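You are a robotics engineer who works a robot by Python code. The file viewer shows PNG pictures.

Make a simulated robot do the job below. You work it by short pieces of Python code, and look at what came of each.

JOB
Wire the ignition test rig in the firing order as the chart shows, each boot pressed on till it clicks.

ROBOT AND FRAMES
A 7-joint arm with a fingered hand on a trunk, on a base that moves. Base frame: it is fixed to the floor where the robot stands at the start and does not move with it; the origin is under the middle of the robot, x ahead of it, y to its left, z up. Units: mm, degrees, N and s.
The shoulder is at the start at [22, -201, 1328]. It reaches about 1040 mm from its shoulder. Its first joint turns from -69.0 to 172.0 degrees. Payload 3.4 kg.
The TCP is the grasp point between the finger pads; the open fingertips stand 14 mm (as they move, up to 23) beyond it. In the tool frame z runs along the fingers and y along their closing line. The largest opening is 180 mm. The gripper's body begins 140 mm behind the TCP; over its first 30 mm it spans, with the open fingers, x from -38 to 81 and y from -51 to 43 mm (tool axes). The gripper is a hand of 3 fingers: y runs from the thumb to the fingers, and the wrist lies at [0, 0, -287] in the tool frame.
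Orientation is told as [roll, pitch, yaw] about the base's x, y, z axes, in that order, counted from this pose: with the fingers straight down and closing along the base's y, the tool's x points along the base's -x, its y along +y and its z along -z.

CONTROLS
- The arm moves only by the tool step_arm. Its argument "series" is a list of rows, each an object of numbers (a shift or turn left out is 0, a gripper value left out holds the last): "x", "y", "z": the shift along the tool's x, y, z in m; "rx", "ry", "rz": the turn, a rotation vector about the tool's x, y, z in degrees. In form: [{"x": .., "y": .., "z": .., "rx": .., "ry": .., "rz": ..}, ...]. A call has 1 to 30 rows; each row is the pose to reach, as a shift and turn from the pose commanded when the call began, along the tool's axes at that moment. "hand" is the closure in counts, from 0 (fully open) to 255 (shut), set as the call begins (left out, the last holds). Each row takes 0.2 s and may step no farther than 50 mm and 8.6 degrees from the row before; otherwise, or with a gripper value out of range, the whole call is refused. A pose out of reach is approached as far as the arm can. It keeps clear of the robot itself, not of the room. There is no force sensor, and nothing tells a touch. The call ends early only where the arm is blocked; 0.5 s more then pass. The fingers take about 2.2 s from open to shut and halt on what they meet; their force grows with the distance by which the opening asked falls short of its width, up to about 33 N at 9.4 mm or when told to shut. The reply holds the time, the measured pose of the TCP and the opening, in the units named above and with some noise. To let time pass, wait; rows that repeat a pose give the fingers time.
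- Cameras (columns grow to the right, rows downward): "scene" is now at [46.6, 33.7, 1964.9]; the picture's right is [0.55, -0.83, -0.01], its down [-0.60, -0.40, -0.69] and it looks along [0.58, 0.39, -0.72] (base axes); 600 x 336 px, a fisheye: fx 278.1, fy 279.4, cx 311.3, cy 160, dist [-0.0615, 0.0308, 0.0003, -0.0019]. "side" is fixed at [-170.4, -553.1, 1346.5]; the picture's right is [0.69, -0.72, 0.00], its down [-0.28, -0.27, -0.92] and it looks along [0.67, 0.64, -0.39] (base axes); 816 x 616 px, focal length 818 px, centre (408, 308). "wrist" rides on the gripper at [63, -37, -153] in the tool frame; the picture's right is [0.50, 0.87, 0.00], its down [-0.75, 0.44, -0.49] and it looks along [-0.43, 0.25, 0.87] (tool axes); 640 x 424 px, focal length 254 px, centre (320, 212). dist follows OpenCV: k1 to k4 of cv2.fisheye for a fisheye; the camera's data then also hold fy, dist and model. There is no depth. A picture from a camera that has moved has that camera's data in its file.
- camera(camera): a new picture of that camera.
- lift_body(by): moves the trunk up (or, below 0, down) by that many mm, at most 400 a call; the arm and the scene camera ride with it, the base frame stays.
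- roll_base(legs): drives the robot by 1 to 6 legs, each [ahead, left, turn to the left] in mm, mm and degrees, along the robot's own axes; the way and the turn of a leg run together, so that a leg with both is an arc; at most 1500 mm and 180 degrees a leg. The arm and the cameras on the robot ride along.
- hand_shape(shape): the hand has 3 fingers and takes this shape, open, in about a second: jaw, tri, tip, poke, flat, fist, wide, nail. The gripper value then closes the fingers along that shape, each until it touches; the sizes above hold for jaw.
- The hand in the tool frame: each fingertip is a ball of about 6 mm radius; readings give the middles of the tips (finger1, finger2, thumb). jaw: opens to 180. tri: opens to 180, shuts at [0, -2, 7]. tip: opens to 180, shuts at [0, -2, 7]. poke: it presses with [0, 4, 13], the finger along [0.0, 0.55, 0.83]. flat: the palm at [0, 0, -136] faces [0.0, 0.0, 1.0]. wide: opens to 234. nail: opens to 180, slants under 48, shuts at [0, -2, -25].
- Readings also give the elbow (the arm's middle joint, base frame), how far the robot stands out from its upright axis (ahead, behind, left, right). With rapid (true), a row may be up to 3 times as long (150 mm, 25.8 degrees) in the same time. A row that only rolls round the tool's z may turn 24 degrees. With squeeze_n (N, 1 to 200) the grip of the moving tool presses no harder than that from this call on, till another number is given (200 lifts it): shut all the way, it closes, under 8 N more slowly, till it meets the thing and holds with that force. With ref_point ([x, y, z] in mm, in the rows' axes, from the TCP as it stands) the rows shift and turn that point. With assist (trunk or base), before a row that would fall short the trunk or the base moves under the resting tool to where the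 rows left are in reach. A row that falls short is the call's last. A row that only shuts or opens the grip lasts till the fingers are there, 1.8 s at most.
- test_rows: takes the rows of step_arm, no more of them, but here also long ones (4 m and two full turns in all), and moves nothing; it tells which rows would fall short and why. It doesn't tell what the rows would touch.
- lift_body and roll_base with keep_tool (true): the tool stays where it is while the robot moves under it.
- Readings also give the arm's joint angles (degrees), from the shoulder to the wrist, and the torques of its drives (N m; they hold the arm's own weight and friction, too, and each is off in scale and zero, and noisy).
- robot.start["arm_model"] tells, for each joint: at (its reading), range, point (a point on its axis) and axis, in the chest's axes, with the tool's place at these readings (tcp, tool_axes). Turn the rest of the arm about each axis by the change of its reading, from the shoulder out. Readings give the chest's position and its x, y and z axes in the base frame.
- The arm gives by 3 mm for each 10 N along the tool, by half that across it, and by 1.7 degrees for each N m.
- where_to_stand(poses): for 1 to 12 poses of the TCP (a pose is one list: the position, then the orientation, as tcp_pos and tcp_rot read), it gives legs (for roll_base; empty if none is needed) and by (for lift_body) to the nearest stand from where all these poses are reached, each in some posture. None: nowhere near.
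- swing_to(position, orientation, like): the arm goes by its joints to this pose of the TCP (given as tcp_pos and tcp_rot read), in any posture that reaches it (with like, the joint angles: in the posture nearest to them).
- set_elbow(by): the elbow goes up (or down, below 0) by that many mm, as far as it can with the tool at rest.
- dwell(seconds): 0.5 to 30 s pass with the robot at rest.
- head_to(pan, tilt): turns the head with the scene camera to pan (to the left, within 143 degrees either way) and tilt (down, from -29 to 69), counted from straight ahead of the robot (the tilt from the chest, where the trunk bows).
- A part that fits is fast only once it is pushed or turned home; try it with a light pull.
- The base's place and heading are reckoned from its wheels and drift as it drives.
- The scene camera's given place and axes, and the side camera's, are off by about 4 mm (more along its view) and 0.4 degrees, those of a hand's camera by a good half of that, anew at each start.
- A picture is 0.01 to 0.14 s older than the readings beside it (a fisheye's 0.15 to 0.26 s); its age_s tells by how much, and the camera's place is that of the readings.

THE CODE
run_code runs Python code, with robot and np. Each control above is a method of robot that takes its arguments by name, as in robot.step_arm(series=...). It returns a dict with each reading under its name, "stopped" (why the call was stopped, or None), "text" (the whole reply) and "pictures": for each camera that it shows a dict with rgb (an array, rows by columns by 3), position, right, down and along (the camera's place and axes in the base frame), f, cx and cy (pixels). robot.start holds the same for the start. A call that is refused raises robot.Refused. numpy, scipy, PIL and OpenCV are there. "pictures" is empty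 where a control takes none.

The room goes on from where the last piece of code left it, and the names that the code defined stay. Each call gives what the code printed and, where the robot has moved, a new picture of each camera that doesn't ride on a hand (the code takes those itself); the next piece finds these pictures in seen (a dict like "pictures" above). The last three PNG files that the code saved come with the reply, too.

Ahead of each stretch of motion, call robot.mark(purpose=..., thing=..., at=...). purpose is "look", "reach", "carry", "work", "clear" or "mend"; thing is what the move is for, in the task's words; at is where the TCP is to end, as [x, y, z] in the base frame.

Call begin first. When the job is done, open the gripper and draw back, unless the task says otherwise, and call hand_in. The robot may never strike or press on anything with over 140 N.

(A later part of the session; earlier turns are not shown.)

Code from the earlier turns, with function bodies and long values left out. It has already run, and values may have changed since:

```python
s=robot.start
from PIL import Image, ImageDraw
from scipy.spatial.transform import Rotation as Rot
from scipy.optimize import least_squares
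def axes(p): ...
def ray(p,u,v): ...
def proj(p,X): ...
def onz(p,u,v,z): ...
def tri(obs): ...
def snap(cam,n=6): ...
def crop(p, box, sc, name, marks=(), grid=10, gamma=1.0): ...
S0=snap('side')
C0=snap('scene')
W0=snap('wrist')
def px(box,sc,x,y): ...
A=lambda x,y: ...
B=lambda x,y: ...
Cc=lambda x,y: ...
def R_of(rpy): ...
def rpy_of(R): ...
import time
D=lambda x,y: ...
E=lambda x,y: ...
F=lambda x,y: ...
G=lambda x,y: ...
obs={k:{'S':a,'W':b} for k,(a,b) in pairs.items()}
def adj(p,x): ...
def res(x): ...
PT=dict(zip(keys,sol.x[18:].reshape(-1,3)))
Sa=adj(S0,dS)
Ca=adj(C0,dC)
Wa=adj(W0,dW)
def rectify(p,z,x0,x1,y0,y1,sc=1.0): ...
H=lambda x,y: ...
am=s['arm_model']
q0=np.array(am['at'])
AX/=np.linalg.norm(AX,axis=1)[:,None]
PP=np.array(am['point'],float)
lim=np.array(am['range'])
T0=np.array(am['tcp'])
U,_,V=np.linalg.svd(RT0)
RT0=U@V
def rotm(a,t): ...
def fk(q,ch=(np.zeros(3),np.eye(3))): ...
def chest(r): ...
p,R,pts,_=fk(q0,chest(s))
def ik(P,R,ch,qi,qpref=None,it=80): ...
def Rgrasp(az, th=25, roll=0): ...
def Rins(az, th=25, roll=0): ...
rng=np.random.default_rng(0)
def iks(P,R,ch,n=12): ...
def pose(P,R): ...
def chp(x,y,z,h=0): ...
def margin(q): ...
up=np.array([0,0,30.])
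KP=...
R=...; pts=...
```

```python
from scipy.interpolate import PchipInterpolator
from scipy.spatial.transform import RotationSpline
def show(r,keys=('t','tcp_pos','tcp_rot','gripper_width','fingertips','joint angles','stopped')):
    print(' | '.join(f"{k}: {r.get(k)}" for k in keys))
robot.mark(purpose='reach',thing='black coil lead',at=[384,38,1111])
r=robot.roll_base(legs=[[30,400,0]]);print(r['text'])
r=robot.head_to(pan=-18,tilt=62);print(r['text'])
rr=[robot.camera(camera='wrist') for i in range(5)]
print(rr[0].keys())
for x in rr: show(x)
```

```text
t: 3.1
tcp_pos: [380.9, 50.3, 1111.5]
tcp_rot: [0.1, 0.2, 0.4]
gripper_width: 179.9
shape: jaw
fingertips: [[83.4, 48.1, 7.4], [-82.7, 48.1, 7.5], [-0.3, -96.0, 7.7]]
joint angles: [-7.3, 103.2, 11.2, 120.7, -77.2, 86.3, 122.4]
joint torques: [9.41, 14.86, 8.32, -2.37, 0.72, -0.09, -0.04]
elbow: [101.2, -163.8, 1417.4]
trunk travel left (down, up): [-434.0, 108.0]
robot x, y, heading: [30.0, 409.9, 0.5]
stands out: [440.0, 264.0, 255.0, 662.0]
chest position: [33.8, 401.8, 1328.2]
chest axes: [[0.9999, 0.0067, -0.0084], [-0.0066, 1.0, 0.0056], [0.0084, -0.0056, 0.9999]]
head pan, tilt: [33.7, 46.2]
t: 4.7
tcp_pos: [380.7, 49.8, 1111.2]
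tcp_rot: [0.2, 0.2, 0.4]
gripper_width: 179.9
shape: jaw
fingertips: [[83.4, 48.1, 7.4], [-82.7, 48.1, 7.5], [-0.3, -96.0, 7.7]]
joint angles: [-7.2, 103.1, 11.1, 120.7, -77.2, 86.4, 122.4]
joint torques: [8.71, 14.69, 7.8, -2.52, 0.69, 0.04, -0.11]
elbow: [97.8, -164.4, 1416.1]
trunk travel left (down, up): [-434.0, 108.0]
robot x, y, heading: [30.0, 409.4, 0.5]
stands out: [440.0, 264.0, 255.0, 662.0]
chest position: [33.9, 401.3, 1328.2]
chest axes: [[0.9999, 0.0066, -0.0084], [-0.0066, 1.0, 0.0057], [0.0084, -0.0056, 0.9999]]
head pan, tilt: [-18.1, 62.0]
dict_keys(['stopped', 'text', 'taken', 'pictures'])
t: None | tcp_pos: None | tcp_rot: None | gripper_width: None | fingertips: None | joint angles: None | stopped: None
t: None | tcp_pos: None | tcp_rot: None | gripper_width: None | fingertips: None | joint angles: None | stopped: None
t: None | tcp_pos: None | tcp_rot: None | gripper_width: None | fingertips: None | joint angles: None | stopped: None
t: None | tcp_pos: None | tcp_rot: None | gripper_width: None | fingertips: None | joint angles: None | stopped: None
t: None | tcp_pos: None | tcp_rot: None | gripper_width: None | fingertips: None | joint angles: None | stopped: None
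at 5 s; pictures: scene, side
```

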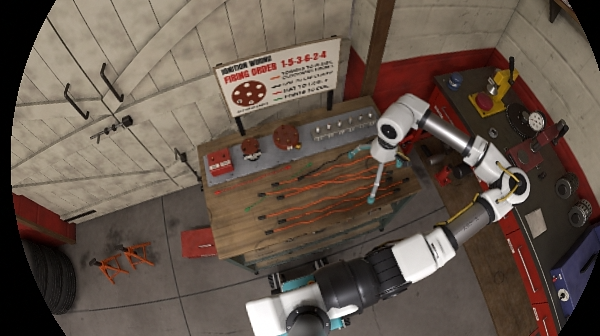

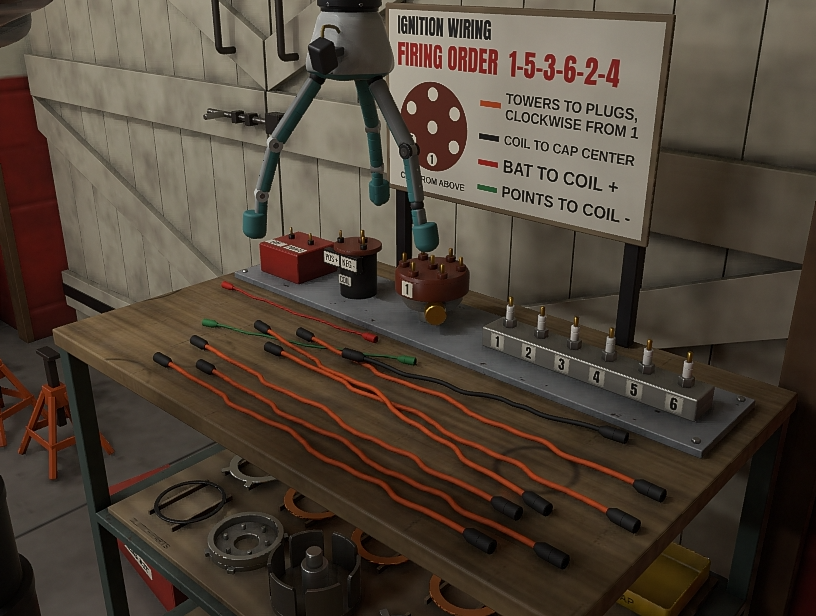

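```python
last=r
print(rr[0]['text'],rr[0]['taken'])
W1=snap('wrist');C1=snap('scene');S1=snap('side')
crop(W1,(0,0,640,424),2.4,'a.png',marks=[proj(W1,PT[k]) for k in PT],grid=20)
crop(C1,(195,95,425,270),6,'b.png',marks=[proj(C1,PT[k]) for k in PT])
ch=chest(last);qn=np.array(last['joint angles'])
Pg=PT['kR']+np.array([-20,110,130]);Rg=Rgrasp(-79,40)
qg,e,pts=ik(Pg,Rg,ch,[30,23,-46,56,-23,-89,-67]);print(qg,e)
for t in np.linspace(0,1,11):
    p,R,pts,_=fk(qn+(qg-qn)*t,ch);print(p,R[:,2]*100,'elbow',pts[3],'wrist',pts[5])
```

```text
taken 
[  26.    -2.3   -0.7   82.5  -51.1  -94.5 -109.9] 4.064350414609057e-13
[ 377.9   55.8 1113.2] [  -0.2   -0.3 -100. ] elbow [  99.3 -165.  1417. ] wrist [ 378.6   56.6 1400.4]
[ 472.9  118.8 1133.2] [ 30.2  35.1 -88.6] elbow [  89.  -175.8 1349. ] wrist [ 386.3   18.  1387.8]
[ 563.8  145.5 1197. ] [ 58.7  55.8 -58.6] elbow [  86.7 -173.4 1279.6] wrist [ 395.   -14.9 1365.2]
[ 636.7  122.9 1276.9] [ 80.2  56.3 -19.8] elbow [  92.3 -157.9 1211.9] wrist [ 406.3  -39.  1333.7]
[ 684.6   55.  1340.6] [91.5 37.1 15.6] elbow [ 105.4 -129.7 1149. ] wrist [ 421.6  -51.5 1295.7]
[ 707.5  -38.5 1362. ] [92.6  4.  37.5] elbow [ 124.7  -89.9 1093.7] wrist [ 441.6  -50.1 1254.1]
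[ 711.  -128.7 1328.8] [ 85.2 -33.2  40.4] elbow [ 148.8  -39.8 1048.4] wrist [ 466.3  -33.2 1212.6]
[ 701.5 -186.2 1246.4] [ 72.  -64.8  24.8] elbow [ 175.5   18.9 1015. ] wrist [ 494.7   -0.  1175. ]
[ 683.9 -189.9 1135. ] [ 55.3 -83.3  -3.7] elbow [202.5  84.1 994.8] wrist [ 525.2   49.3 1145.4]
[ 658.5 -133.3 1023.1] [ 36.  -85.9 -36.3] elbow [227.5 153.6 988.4] wrist [ 555.   113.6 1127.2]
[622.9 -25.3 938.7] [ 14.6 -75.2 -64.3] elbow [248.  225.  995.7] wrist [ 580.9  190.8 1123.2]
at 5 s; pictures: a.png, b.png
```

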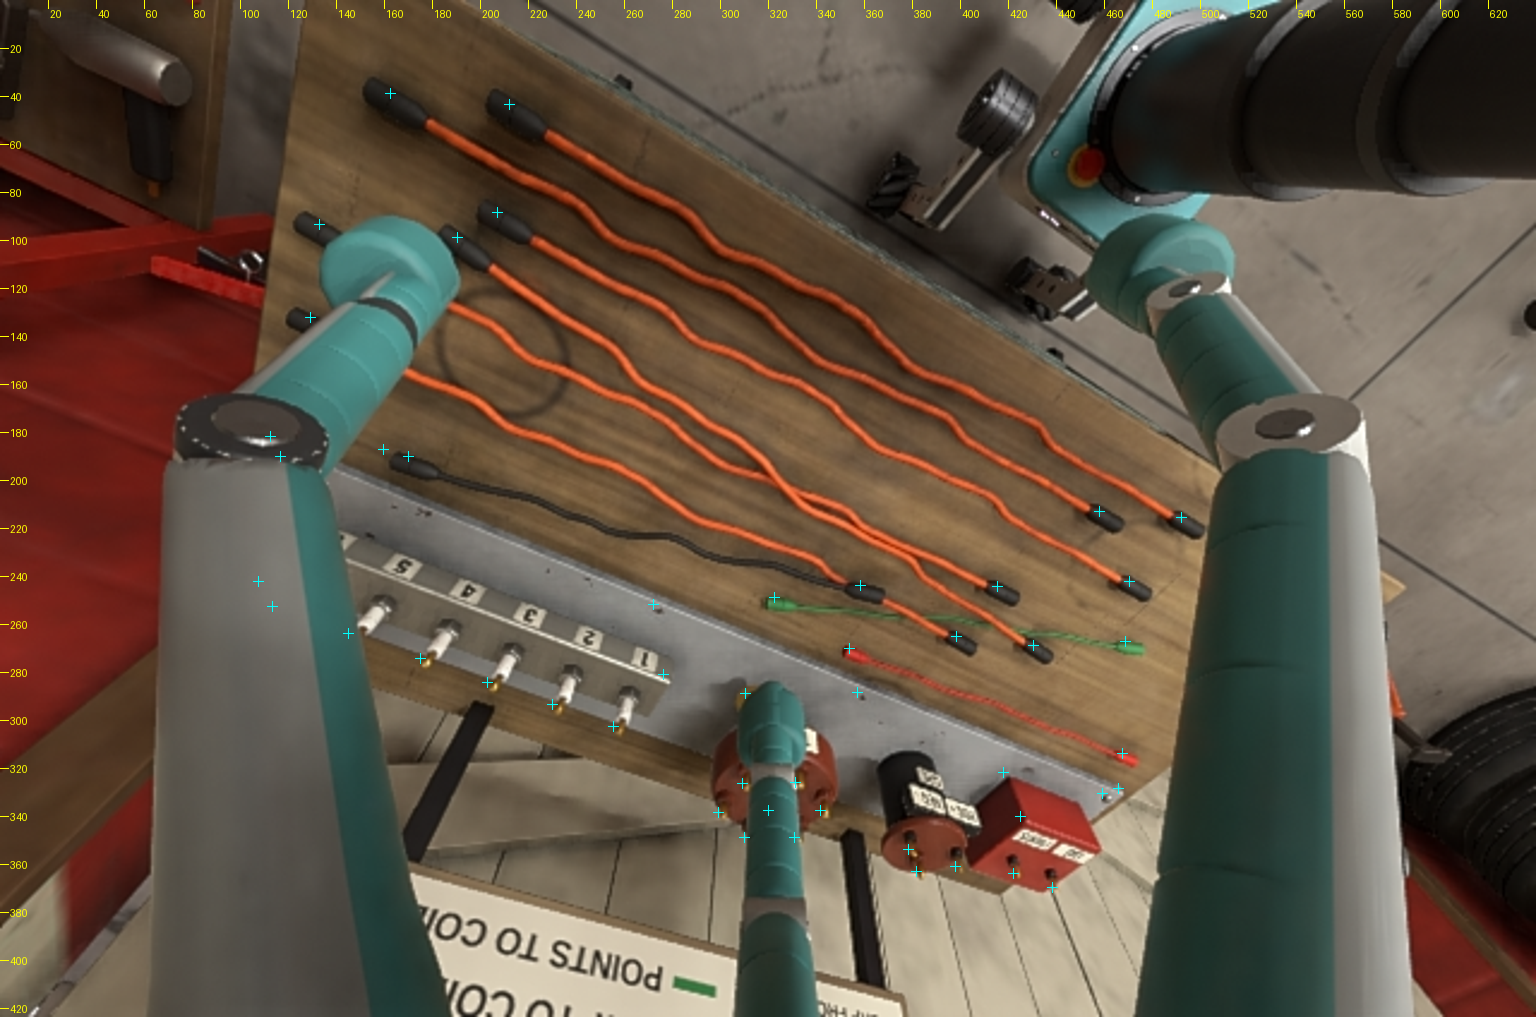

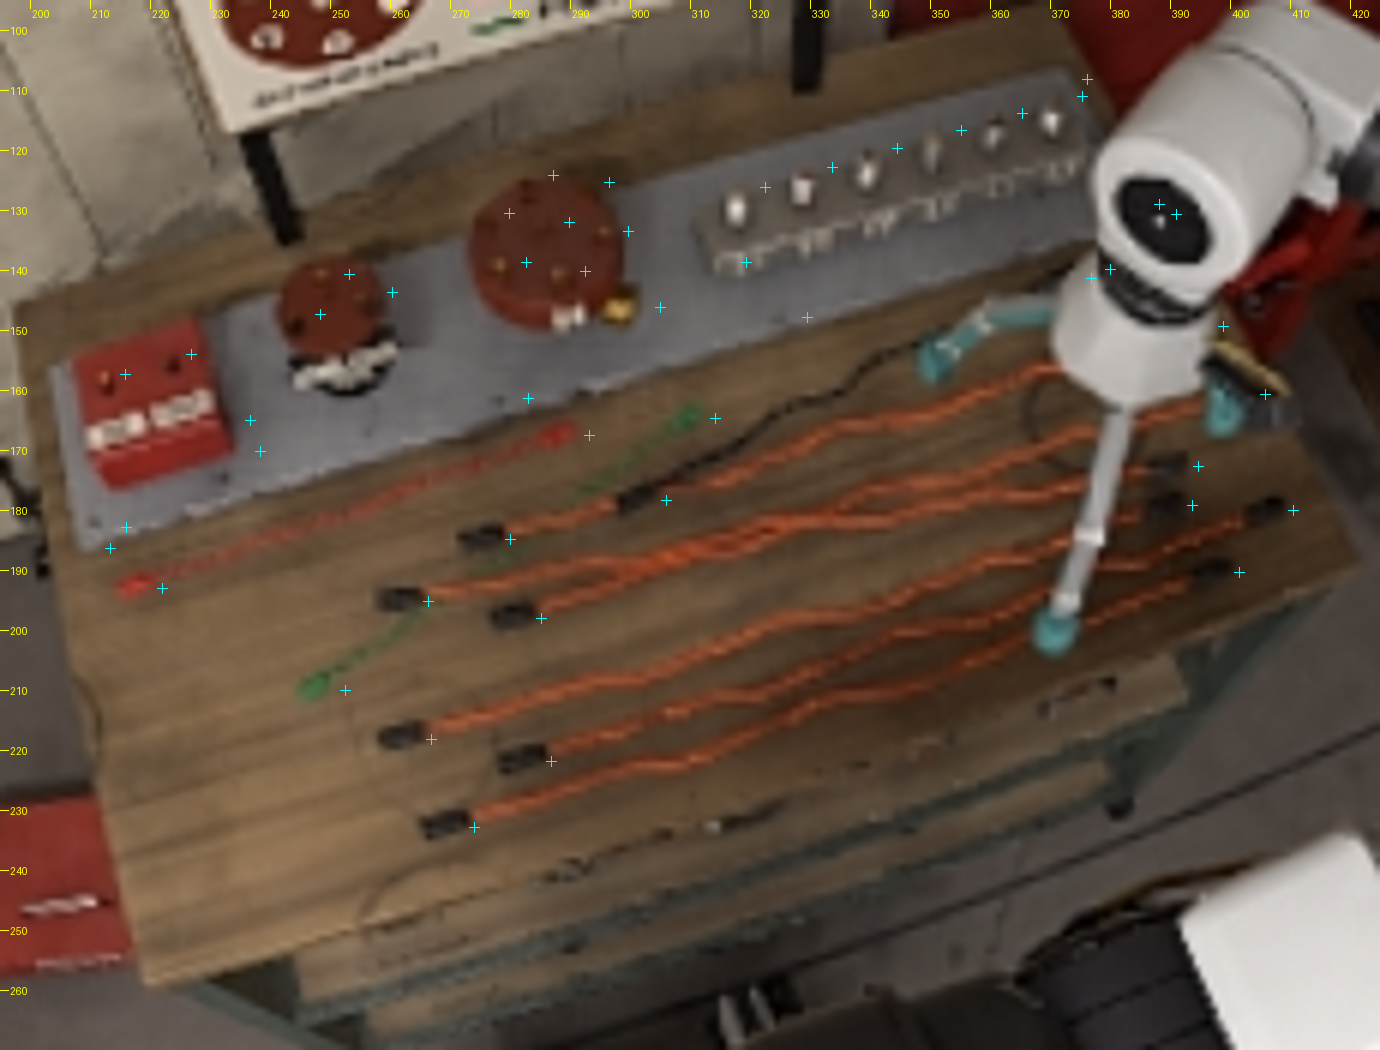

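```python
crop(W1,(140,170,350,350),7,'a.png')
crop(W1,(340,190,510,380),7,'b.png')
im=Image.fromarray(W1['rgb']).crop((360,315,470,375)).resize((1320,720),Image.BICUBIC).rotate(180);im.save('c.png')
```

```text
at 5 s; pictures: a.png, b.png, c.png
```

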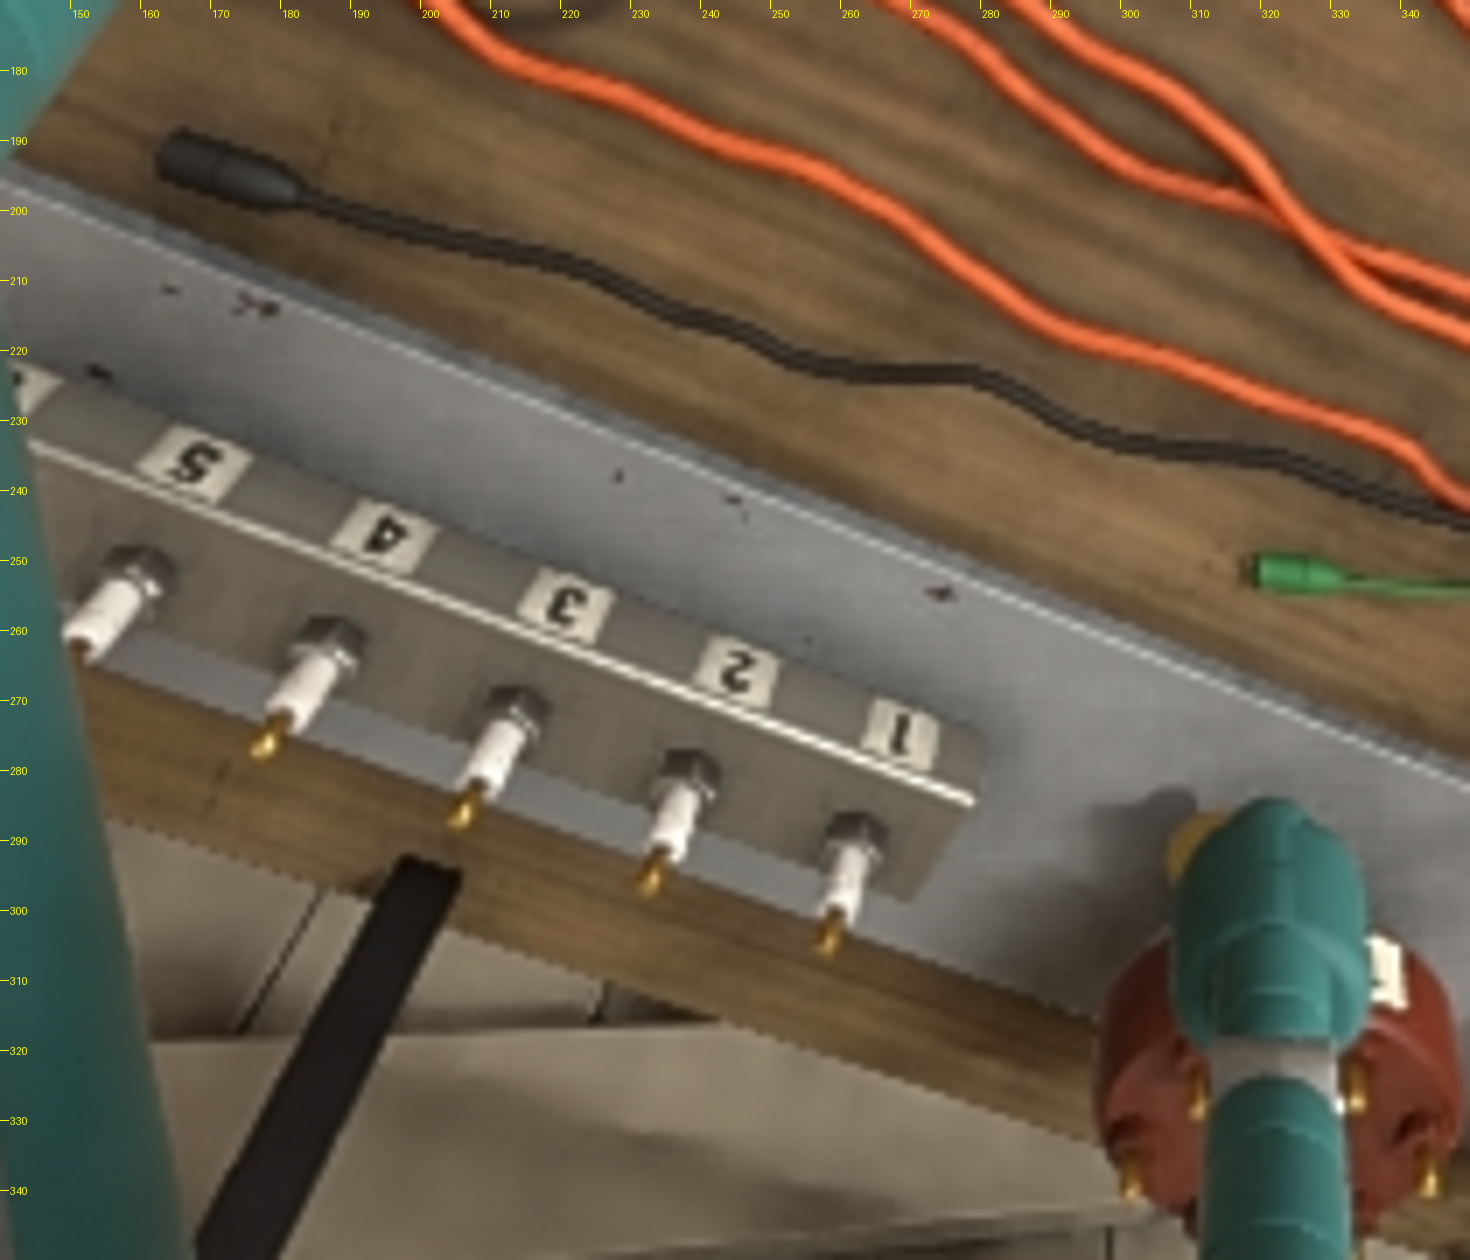

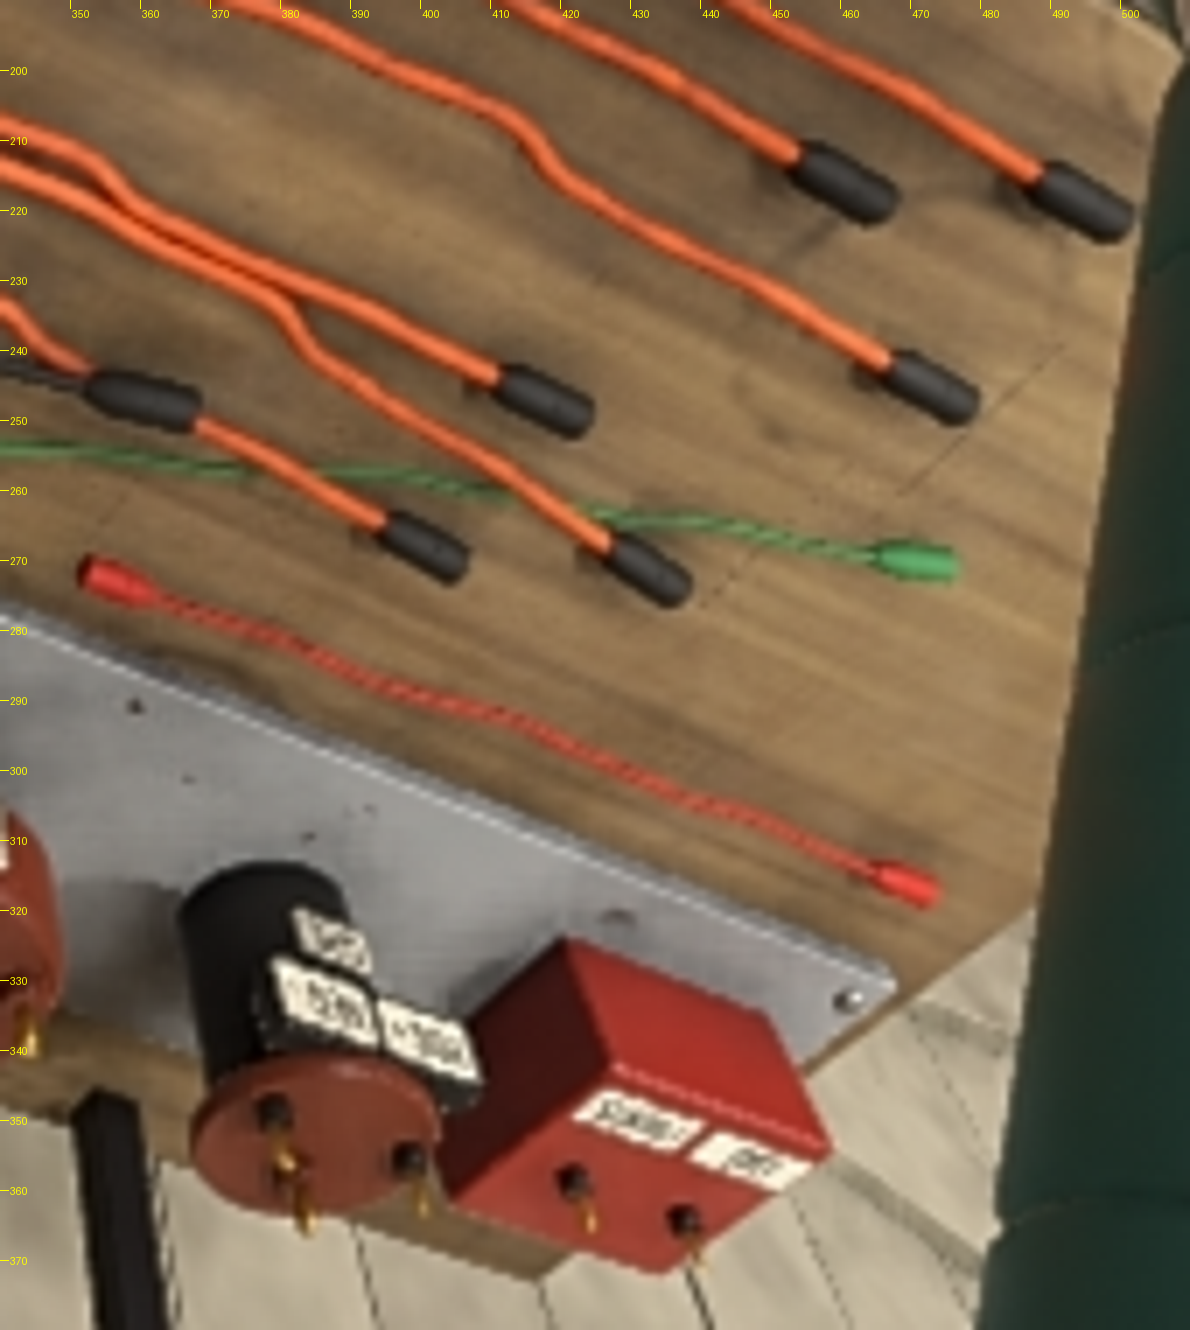

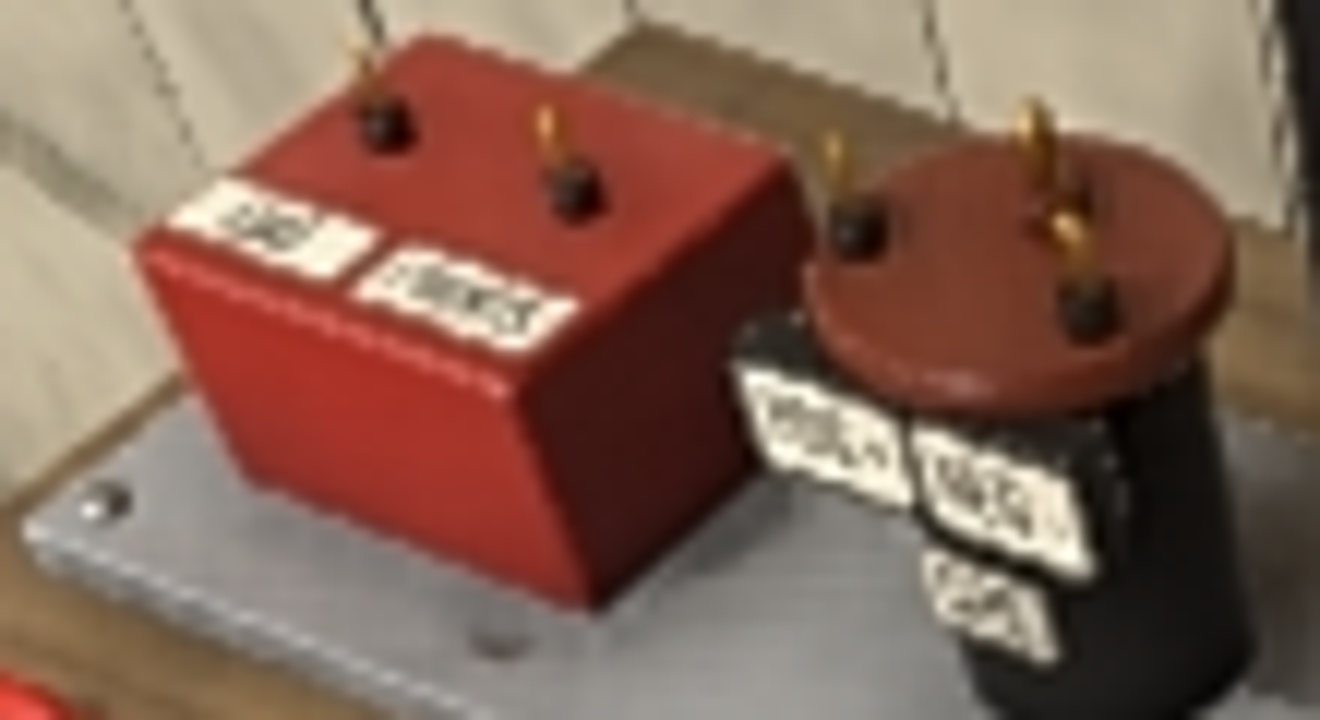

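```python
I1=lambda x,y:px((140,170),7,x,y);I2=lambda x,y:px((340,190),7,x,y)
VIEWS={'S':(S0,'side',0),'C':(C0,'scene',0),'W':(W0,'wrist',0),'W1':(W1,'wrist',1)}
OBS={k:dict(v) for k,v in obs.items() if k not in('blackR','knob')}
def add(view,d):
    for k,uv in d.items(): OBS.setdefault(k,{})[view]=uv
add('S',{'p5':B(898,297),'bat':A(307,72),'pos':A(603,91),'neg':A(738,131),'spot3':B(937,655),'spot4':B(822,696),'spot5':B(382,527),'spot6':A(276,422)})
add('W',{'p4':Cc(517,530),'spot5':Cc(687,297)})
add('W1',{'p1':I1(827,955),'p2':I1(648,895),'p3':I1(456,829),'p4':I1(256,758),'t2':I1(1131,1203),'t5':I1(1432,1199),'t4':I1(1198,1120),'t1':I1(1358,1114),'blk':I1(975,801),'spot2':I1(940,593),'spot3':I1(100,374),'spot4':I1(171,290),'spot5':I1(619,475),'kR':I1(228,171),'gR':I1(1293,573),
'spot1':I2(136,706),'spot6':I2(618,917),'screwFL':I2(848,1000),'plateFL':I2(896,985),'boxTFR':I2(616,1066),'boxBFR':I2(569,939),'pts':I2(594,1235),'bat':I2(701,1266),'pos':I2(426,1219),'ht':I2(308,1236),'neg':I2(290,1173),
'rR':I2(118,581),'rL':I2(906,884),'gL':I2(916,560),'bL':I2(424,548),'aL':I2(648,570),'cL':I2(546,402),'dL':I2(932,388),'eL':I2(846,183),'fL':I2(1083,201),'kL':I2(144,400),
'eR':G(394,103),'fR':G(516,114),'dR':G(504,222),'aR':G(465,247)})
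POSTS={k:2.7 for k in ['p1','p2','p3','p4','p5','p6','t1','t2','t3','t4','t5','t6','tc','ht']};POSTS.update({k:2.0 for k in ['pos','neg','bat','pts']})
CENTRE=set()   # (point,view) where the dome centre itself was marked
def camfix(p,d):
    # constant mount error, in the camera's own axes
    q=dict(p);M=axes(p);q['position']=p['position']+M.T@d[:3]
    q['right'],q['down'],q['along']=Rot.from_rotvec(np.radians(d[3:])).as_matrix()@M;return q
def planar(p,d):
    R=rotm([0,0,1],np.radians(d[2]));q=dict(p);c=np.array([700,250,0.])
    q['position']=R@(p['position']-c)+c+[d[0],d[1],0];q['right'],q['down'],q['along']=axes(p)@R.T;return q
def fast(p):
    if p.get('model')=='fisheye': return lambda X:proj(p,X)
    M=np.array([p['right'],p['down'],p['along']]);o=p['position'];f=p['f'];cx=p['cx'];cy=p['cy']
    def g(X):
        c=M@(X-o);return np.array([cx+f*c[0]/c[2],cy+f*c[1]/c[2]])
    return g
GROUPS=[['p1','p2','p3','p4','p5','p6'],['t1','t2','t3','t4','t5','t6','tc'],['screwFR','screwBR','screwFL'],['plateFR','plateFL','spot1','spot2','spot3','spot4','spot5','spot6','boxBFR'],['bR','cR','aR','dR','eR','fR','kR','cL','dL','eL','fL'],['pos','neg'],['bat','pts']]
def bundle(cur,verbose=True):
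    global PT,DW,CAM,STD
    keys=list(OBS);vs=list(VIEWS);st=sorted({v[2] for v in VIEWS.values()}-{cur})
    n0=6+3*len(st)+6*len(vs)
    def cams_(x):
        cs={};r=list(x[:3]/2.5)+list(x[3:6]/.25)
        T={s_:x[6+3*i:9+3*i] for i,s_ in enumerate(st)}
        for d in T.values(): r+=list(d/[20,20,1.])
        for i,v in enumerate(vs):
            p,ty,s_=VIEWS[v];d=x[6+3*len(st)+6*i:][:6]
            sg={'side':(4,.4),'scene':(5,.6),'wrist':(.6,.12)}[ty];r+=list(d[:3]/sg[0])+list(d[3:]/sg[1])
            if ty=='wrist':p=camfix(p,x[:6])
            p=camfix(p,d)
            cs[v]=planar(p,T[s_]) if s_!=cur else p
        return cs,r,T
    def res(x,rep=False):
        cs,r,T=cams_(x);P=dict(zip(keys,x[n0:].reshape(-1,3)));fs={v:fast(c) for v,c in cs.items()}
        for k in keys:
            for v,uv in OBS[k].items():
                u=fs[v](P[k])
                if k in POSTS and (k,v) not in CENTRE:
                    d=fs[v](P[k]+[0,0,1.])-u;u=u+d/np.linalg.norm(d)*POSTS[k]*cs[v]['f']/(cs[v]['along']@(P[k]-cs[v]['position']))
                w=.4 if (k in POSTS or k.startswith('spot')) else .8
                r+=list((u-uv)/w)
                if rep and np.abs(u-uv).max()>1.3: print('  off',k,v,u-uv)
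        for g in GROUPS:
            z=np.array([P[k][2] for k in g if k in P]);r+=list((z-z.mean())/.2)
        for i in range(2,6): r+=list((P['p%d'%(i-1)]+P['p%d'%(i+1)]-2*P['p%d'%i])[:2]/.2)
        hx=[P[k]-P['tc'] for k in('t1','t5','t3','t6','t2','t4')];R6=rotm([0,0,1],-np.pi/3)
        for i in range(6): r+=list((R6@hx[i]-hx[(i+1)%6])[:2]/.2)
        return np.array(r)
    for k in keys:
        if k not in PT: PT[k]=tri([(VIEWS[v][0],*uv) for v,uv in OBS[k].items()])[0]
    sol=least_squares(res,np.r_[np.zeros(n0),np.array([PT[k] for k in keys]).ravel()],loss='soft_l1',max_nfev=25)
    res(sol.x,verbose);CAM,_,STD=cams_(sol.x);DW=sol.x[:6];PT.update(zip(keys,sol.x[n0:].reshape(-1,3)))
    print('wrist mount',np.round(DW,2).tolist(),'stands',{k:np.round(v,2).tolist() for k,v in STD.items()},'rms',np.std(sol.fun))
bundle(1)
for k in OBS: print(k,PT[k],end='; ')
```

```text
off plateFR S [-0.3  2.7]
  off plateFL S [0.2 2. ]
  off boxBFR S [-0.2  2.6]
  off boxBFR W1 [-1.4 -1. ]
  off spot2 S [0.1 1.4]
  off bat W1 [0.8 1.8]
  off spot3 W1 [1.7 3.1]
  off spot4 W1 [1.7 3. ]
  off spot5 W [-0.4  1.5]
  off spot5 W1 [1.1 2.9]
  off spot6 W1 [1.6 4.9]
wrist mount [-1.86, -2.15, 0.43, -0.01, 0.07, 0.01] stands {0: [-0.79, 0.81, -0.03]} rms 2.4608877337139394
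p1 [752.4 112.7 890.8]; p2 [754.2  57.  890.8]; p3 [756.    1.4 890.8]; p6 [ 761.4 -165.6  890.8]; t1 [702.6 266.1 919.6]; t5 [724.9 306.7 919.6]; t3 [770.6 307.8 919.6]; t6 [794.5 268.7 919.6]; t2 [772.1 228.5 919.7]; t4 [726.5 227.1 919.7]; tc [748.8 267.6 919.6]; screwFR [ 688.6 -220.3  817.8]; screwBR [ 827.7 -216.6  817.8]; plateFR [ 678.8 -232.7  808.9]; blk [720.5 137.9 845.4]; screwFL [661.3 657.6 817.8]; plateFL [649.9 675.3 808.4]; boxTFR [690.5 536.1 869.6]; boxBFR [694.6 542.1 808.7]; pts [747.2 566.9 889.8]; ht [753.5 433.7 923. ]; spot1 [675.5 329.9 810.5]; spot2 [678.2 101.7 810.7]; bR [ 567.8 -225.   808.8]; cR [ 500.1 -231.2  808.8]; aR [ 461.1 -148.4  808.8]; dR [ 432.  -129.6  808.8]; eR [ 401.  -208.6  808.8]; fR [ 369.  -142.9  808.8]; kR [ 643.8 -134.8  808.8]; gR [617.7 196.5 806.8]; rR [633.4 292.5 807.3]; kL [559.9 252.8 816.8]; bL [567.7 372.2 809.3]; aL [537.5 442.7 810.3]; cL [500.9 366.5 808.8]; dL [435.3 467.6 808.8]; eL [395.3 389.2 808.8]; fL [364.1 454.9 808.8]; gL [489.5 519.3 807.9]; rL [608.1 640.  807.4]; p5 [ 759.6 -109.9  890.8]; bat [746.4 620.9 889.8]; pos [727.1 461.1 923.6]; neg [728.7 406.8 923.6]; spot3 [ 737.4 -144.9  808.1]; spot4 [ 697.2 -133.7  808.1]; spot5 [694.5   1.7 808.1]; spot6 [696.4 583.5 800.5]; p4 [757.8 -54.3 890.9];
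at 5 s; pictures: none, as the robot has not moved
```

```python
_ls=least_squares
def least_squares(f,x,**k):
    if k.get('loss')=='soft_l1':
        x=_ls(f,x,method='lm' ,max_nfev=6*len(x)).x
    return _ls(f,x,**k)
t=time.time();bundle(1);print(time.time()-t)
for k in OBS: print(k,PT[k],end='; ')
```

```text
wrist mount [0.17, -0.97, 1.09, 0.18, -0.06, 0.0] stands {0: [2.42, 10.14, 0.08]} rms 0.38639769351557895
12.263070106506348
p1 [752.6 120.5 894.8]; p2 [754.3  65.1 894.9]; p3 [756.    9.6 894.9]; p6 [ 760.9 -156.4  894.9]; t1 [703.5 273.9 923.5]; t5 [725.4 314.2 923.5]; t3 [771.1 315.4 923.4]; t6 [795.  276.4 923.4]; t2 [773.2 236.2 923.5]; t4 [727.5 234.9 923.5]; tc [749.3 275.2 923.4]; screwFR [ 688.3 -210.8  823.1]; screwBR [ 826.8 -206.8  823.1]; plateFR [ 677.4 -223.4  818.3]; blk [721.8 146.5 849.4]; screwFL [661.8 663.8 823.1]; plateFL [649.8 680.5 818.3]; boxTFR [689.6 541.4 875.6]; boxBFR [694.3 548.7 818.3]; pts [745.6 571.5 896. ]; ht [753.9 440.7 927.4]; spot1 [674.5 335.3 818.3]; spot2 [676.9 108.4 818.3]; bR [ 569.4 -215.3  813.4]; cR [ 502.1 -221.5  813.4]; aR [ 463.  -139.4  813.4]; dR [ 434.1 -120.8  813.4]; eR [ 403.5 -199.2  813.4]; fR [ 371.6 -134.1  813.4]; kR [ 644.9 -125.5  813.4]; gR [618.2 203.6 812. ]; rR [634.7 300.7 811.6]; kL [561.  259.9 821.6]; bL [568.9 379.3 814.2]; aL [538.4 449.1 815.5]; cL [502.8 374.1 813.4]; dL [437.4 475.1 813.4]; eL [397.3 396.2 813.4]; fL [366.3 461.9 813.4]; gL [491.  526.2 812.7]; rL [608.7 646.3 813. ]; p5 [ 759.3 -101.1  894.9]; bat [741.3 620.8 896.1]; pos [729.9 470.5 926.6]; neg [731.5 416.1 926.6]; spot3 [ 727.4 -139.3  818.3]; spot4 [ 688.1 -128.4  818.3]; spot5 [685.2   4.2 818.3]; spot6 [674.1 558.5 818.3]; p4 [757.6 -45.7 894.9];
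at 5 s; pictures: none, as the robot has not moved
```

```python
Pg=np.array([615,-10,965.]);Rg=Rgrasp(-80,35)
qg,e,pts=ik(Pg,Rg,ch,[30,23,-46,56,-23,-89,-67]);print(qg,e)
robot.mark(purpose='reach',thing='black coil lead, right boot',at=Pg.tolist())
try:
    r=robot.swing_to(position=Pg.tolist(),orientation=rpy_of(Rg).tolist(),like=qg.tolist());print(r['text']);last=r
except robot.Refused as ex: print('refused',ex)
```

```text
[  25.3   -4.7   -1.9   83.8  -58.3  -95.1 -109.4] 4.776769020681891e-13
t: 11.0
tcp_pos: [615.2, -11.6, 965.2]
tcp_rot: [-54.8, 0.1, 10.2]
gripper_width: 179.9
shape: jaw
fingertips: [[83.4, 48.1, 7.4], [-82.7, 48.1, 7.5], [-0.3, -96.0, 7.7]]
joint angles: [24.9, -4.0, -3.0, 84.8, -57.6, -96.1, -109.6]
joint torques: [18.05, -3.69, -2.22, 5.75, -1.17, 0.05, -0.16]
elbow: [243.6, 240.0, 992.6]
trunk travel left (down, up): [-434.0, 108.0]
robot x, y, heading: [30.0, 409.5, 0.5]
stands out: [670.0, 265.0, 255.0, 493.0]
chest position: [36.0, 406.4, 1328.6]
chest axes: [[0.9999, 0.0066, -0.0095], [-0.0066, 1.0, 0.0028], [0.0096, -0.0027, 1.0]]
head pan, tilt: [-18.1, 62.0]
at 11 s; pictures: scene, side
```

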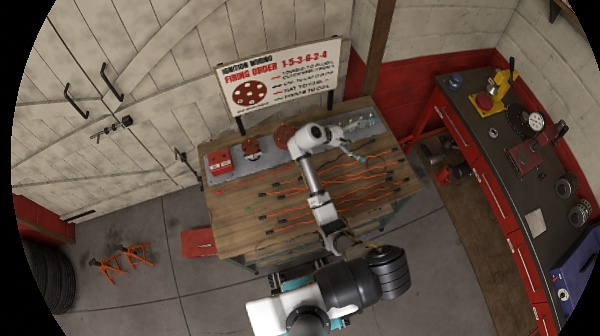

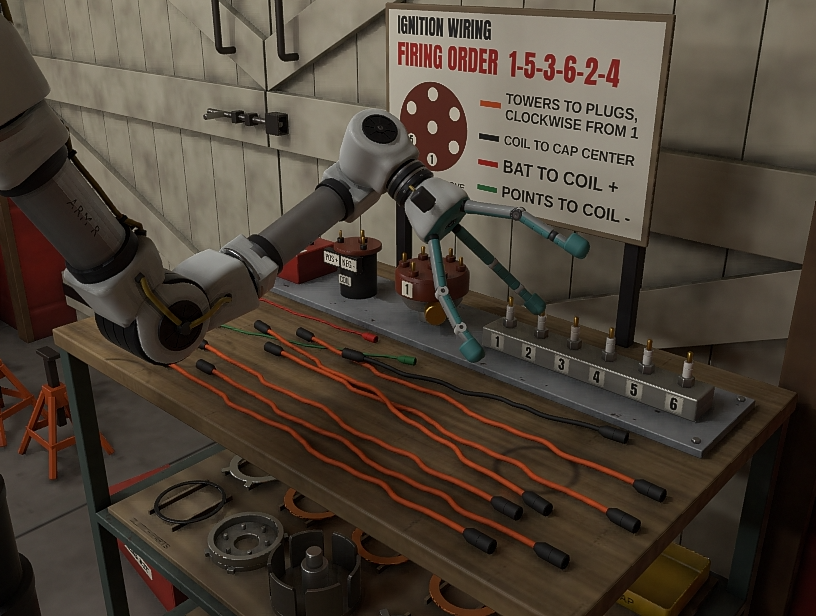

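```python
W2=snap('wrist')
CMD=[np.array(last['tcp_pos']),R_of(last['tcp_rot'])]
def sync():
    CMD[0]=np.array(last['tcp_pos']);CMD[1]=R_of(last['tcp_rot'])
def path(wps,v=35.,w=7.,nmin=1,start=None):
    # smooth path through waypoints [(P,R),..]; v mm and w deg per row at most
    P0,R0=start or CMD
    Ps=np.array([P0]+[np.array(p,float) for p,_ in wps]);Rs=Rot.from_matrix(np.array([R0]+[r for _,r in wps]))
    d=np.maximum(np.linalg.norm(np.diff(Ps,axis=0),axis=1)/v,np.degrees((Rs[1:]*Rs[:-1].inv()).magnitude())/w)+1e-3
    u=np.r_[0,np.cumsum(d)];fp=PchipInterpolator(u,Ps);fr=RotationSpline(u,Rs)
    uu=np.linspace(0,u[-1],400);pp=fp(uu);rr=fr(uu)
    ds=np.maximum(np.linalg.norm(np.diff(pp,axis=0),axis=1)/v,np.degrees((rr[1:]*rr[:-1].inv()).magnitude())/w)+1e-9
    sc=np.r_[0,np.cumsum(ds)];L=sc[-1]
    n=max(nmin,int(np.ceil(L+(1 if L>2 else 0))))
    wt=np.ones(n)
    if n>=3: wt[0]=wt[-1]=.5
    ts=np.interp(np.cumsum(wt)/wt.sum()*L,sc,uu)
    return [(fp(t),fr(t).as_matrix()) for t in ts]
def rows_of(poses,start=None):
    P0,R0=start or CMD;out=[]
    for P,R in poses:
        t=R0.T@(P-P0)/1000;rv=np.degrees(Rot.from_matrix(R0.T@R).as_rotvec())
        out.append(dict(zip(('x','y','z','rx','ry','rz'),[float(a) for a in (*t,*rv)])))
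    return out
def test(wps,**k):
    ps=path(wps,**k);ps=ps if len(ps)<=30 else [ps[i] for i in np.linspace(0,len(ps)-1,30).round().astype(int)]
    print(robot.test_rows(series=rows_of(ps))['text'])
LOG=[]
def go(wps,hand=None,sq=None,quiet=False,**k):
    global last
    ps=path(wps,**k)
    nc=int(np.ceil(len(ps)/30));sz=int(np.ceil(len(ps)/nc))
    for i in range(0,len(ps),sz):
        kw={}
        if hand is not None: kw['hand']=int(hand)
        if sq is not None: kw['squeeze_n']=sq
        part=ps[i:i+sz];last=robot.step_arm(series=rows_of(part),**kw);LOG.append(last)
        if last['stopped']: print('STOPPED',last['stopped'],last['text']);sync();return False
        CMD[0],CMD[1]=np.array(part[-1][0]),part[-1][1]
    e=np.array(last['tcp_pos'])-CMD[0];er=np.degrees(Rot.from_matrix(R_of(last['tcp_rot'])@CMD[1].T).as_rotvec())
    if not quiet: print(f"t {last['t']} n {len(ps)} tcp {last['tcp_pos']} err {e} {er} w {last['gripper_width']} tips {last['fingertips']} q {np.round(last['joint angles'])}")
    return True
def wsnap(n=5): return camfix(snap('wrist',n),DW)
def tipsW(r=None):
    r=r or last;return np.array(r['tcp_pos'])+np.array(r['fingertips'])@R_of(r['tcp_rot']).T
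wp=[(np.array([636,-75,865.]),Rgrasp(-80,27))]
test(wp)
robot.mark(purpose='reach',thing='black coil lead, right boot',at=wp[-1][0].tolist())
go(wp,hand=210,nmin=9)
W3=snap('wrist')
crop(camfix(W2,DW),(0,0,640,424),2.4,'a.png',marks=[proj(camfix(W2,DW),PT[k]) for k in PT],grid=20)
crop(camfix(W3,DW),(0,0,640,424),2.4,'b.png',marks=[proj(camfix(W3,DW),X) for X in list(PT.values())+list(tipsW())],grid=20)
S3=snap('side');crop(S3,(420,250,700,480),5,'c.png',marks=[proj(CAM['S'],X) for X in tipsW()])
```

```text
every row is in reach
fingertips at the last pose, as now bent (base frame): [[551.0, -73.0, 819.0], [715.0, -44.0, 819.0], [644.0, -123.0, 948.0]]
t 13.4 n 9 tcp [636.3, -74.3, 864.6] err [ 0.3  0.7 -0.4] [-0.3 -0.2 -0.1] w 31.3 tips [[18.8, 11.1, 7.0], [-19.9, 11.9, 7.1], [-0.4, -22.2, 7.1]] q [ 23.   3.  -4.  65. -60. -83. -90.]
at 13 s; pictures: scene, side, a.png, b.png, c.png
```

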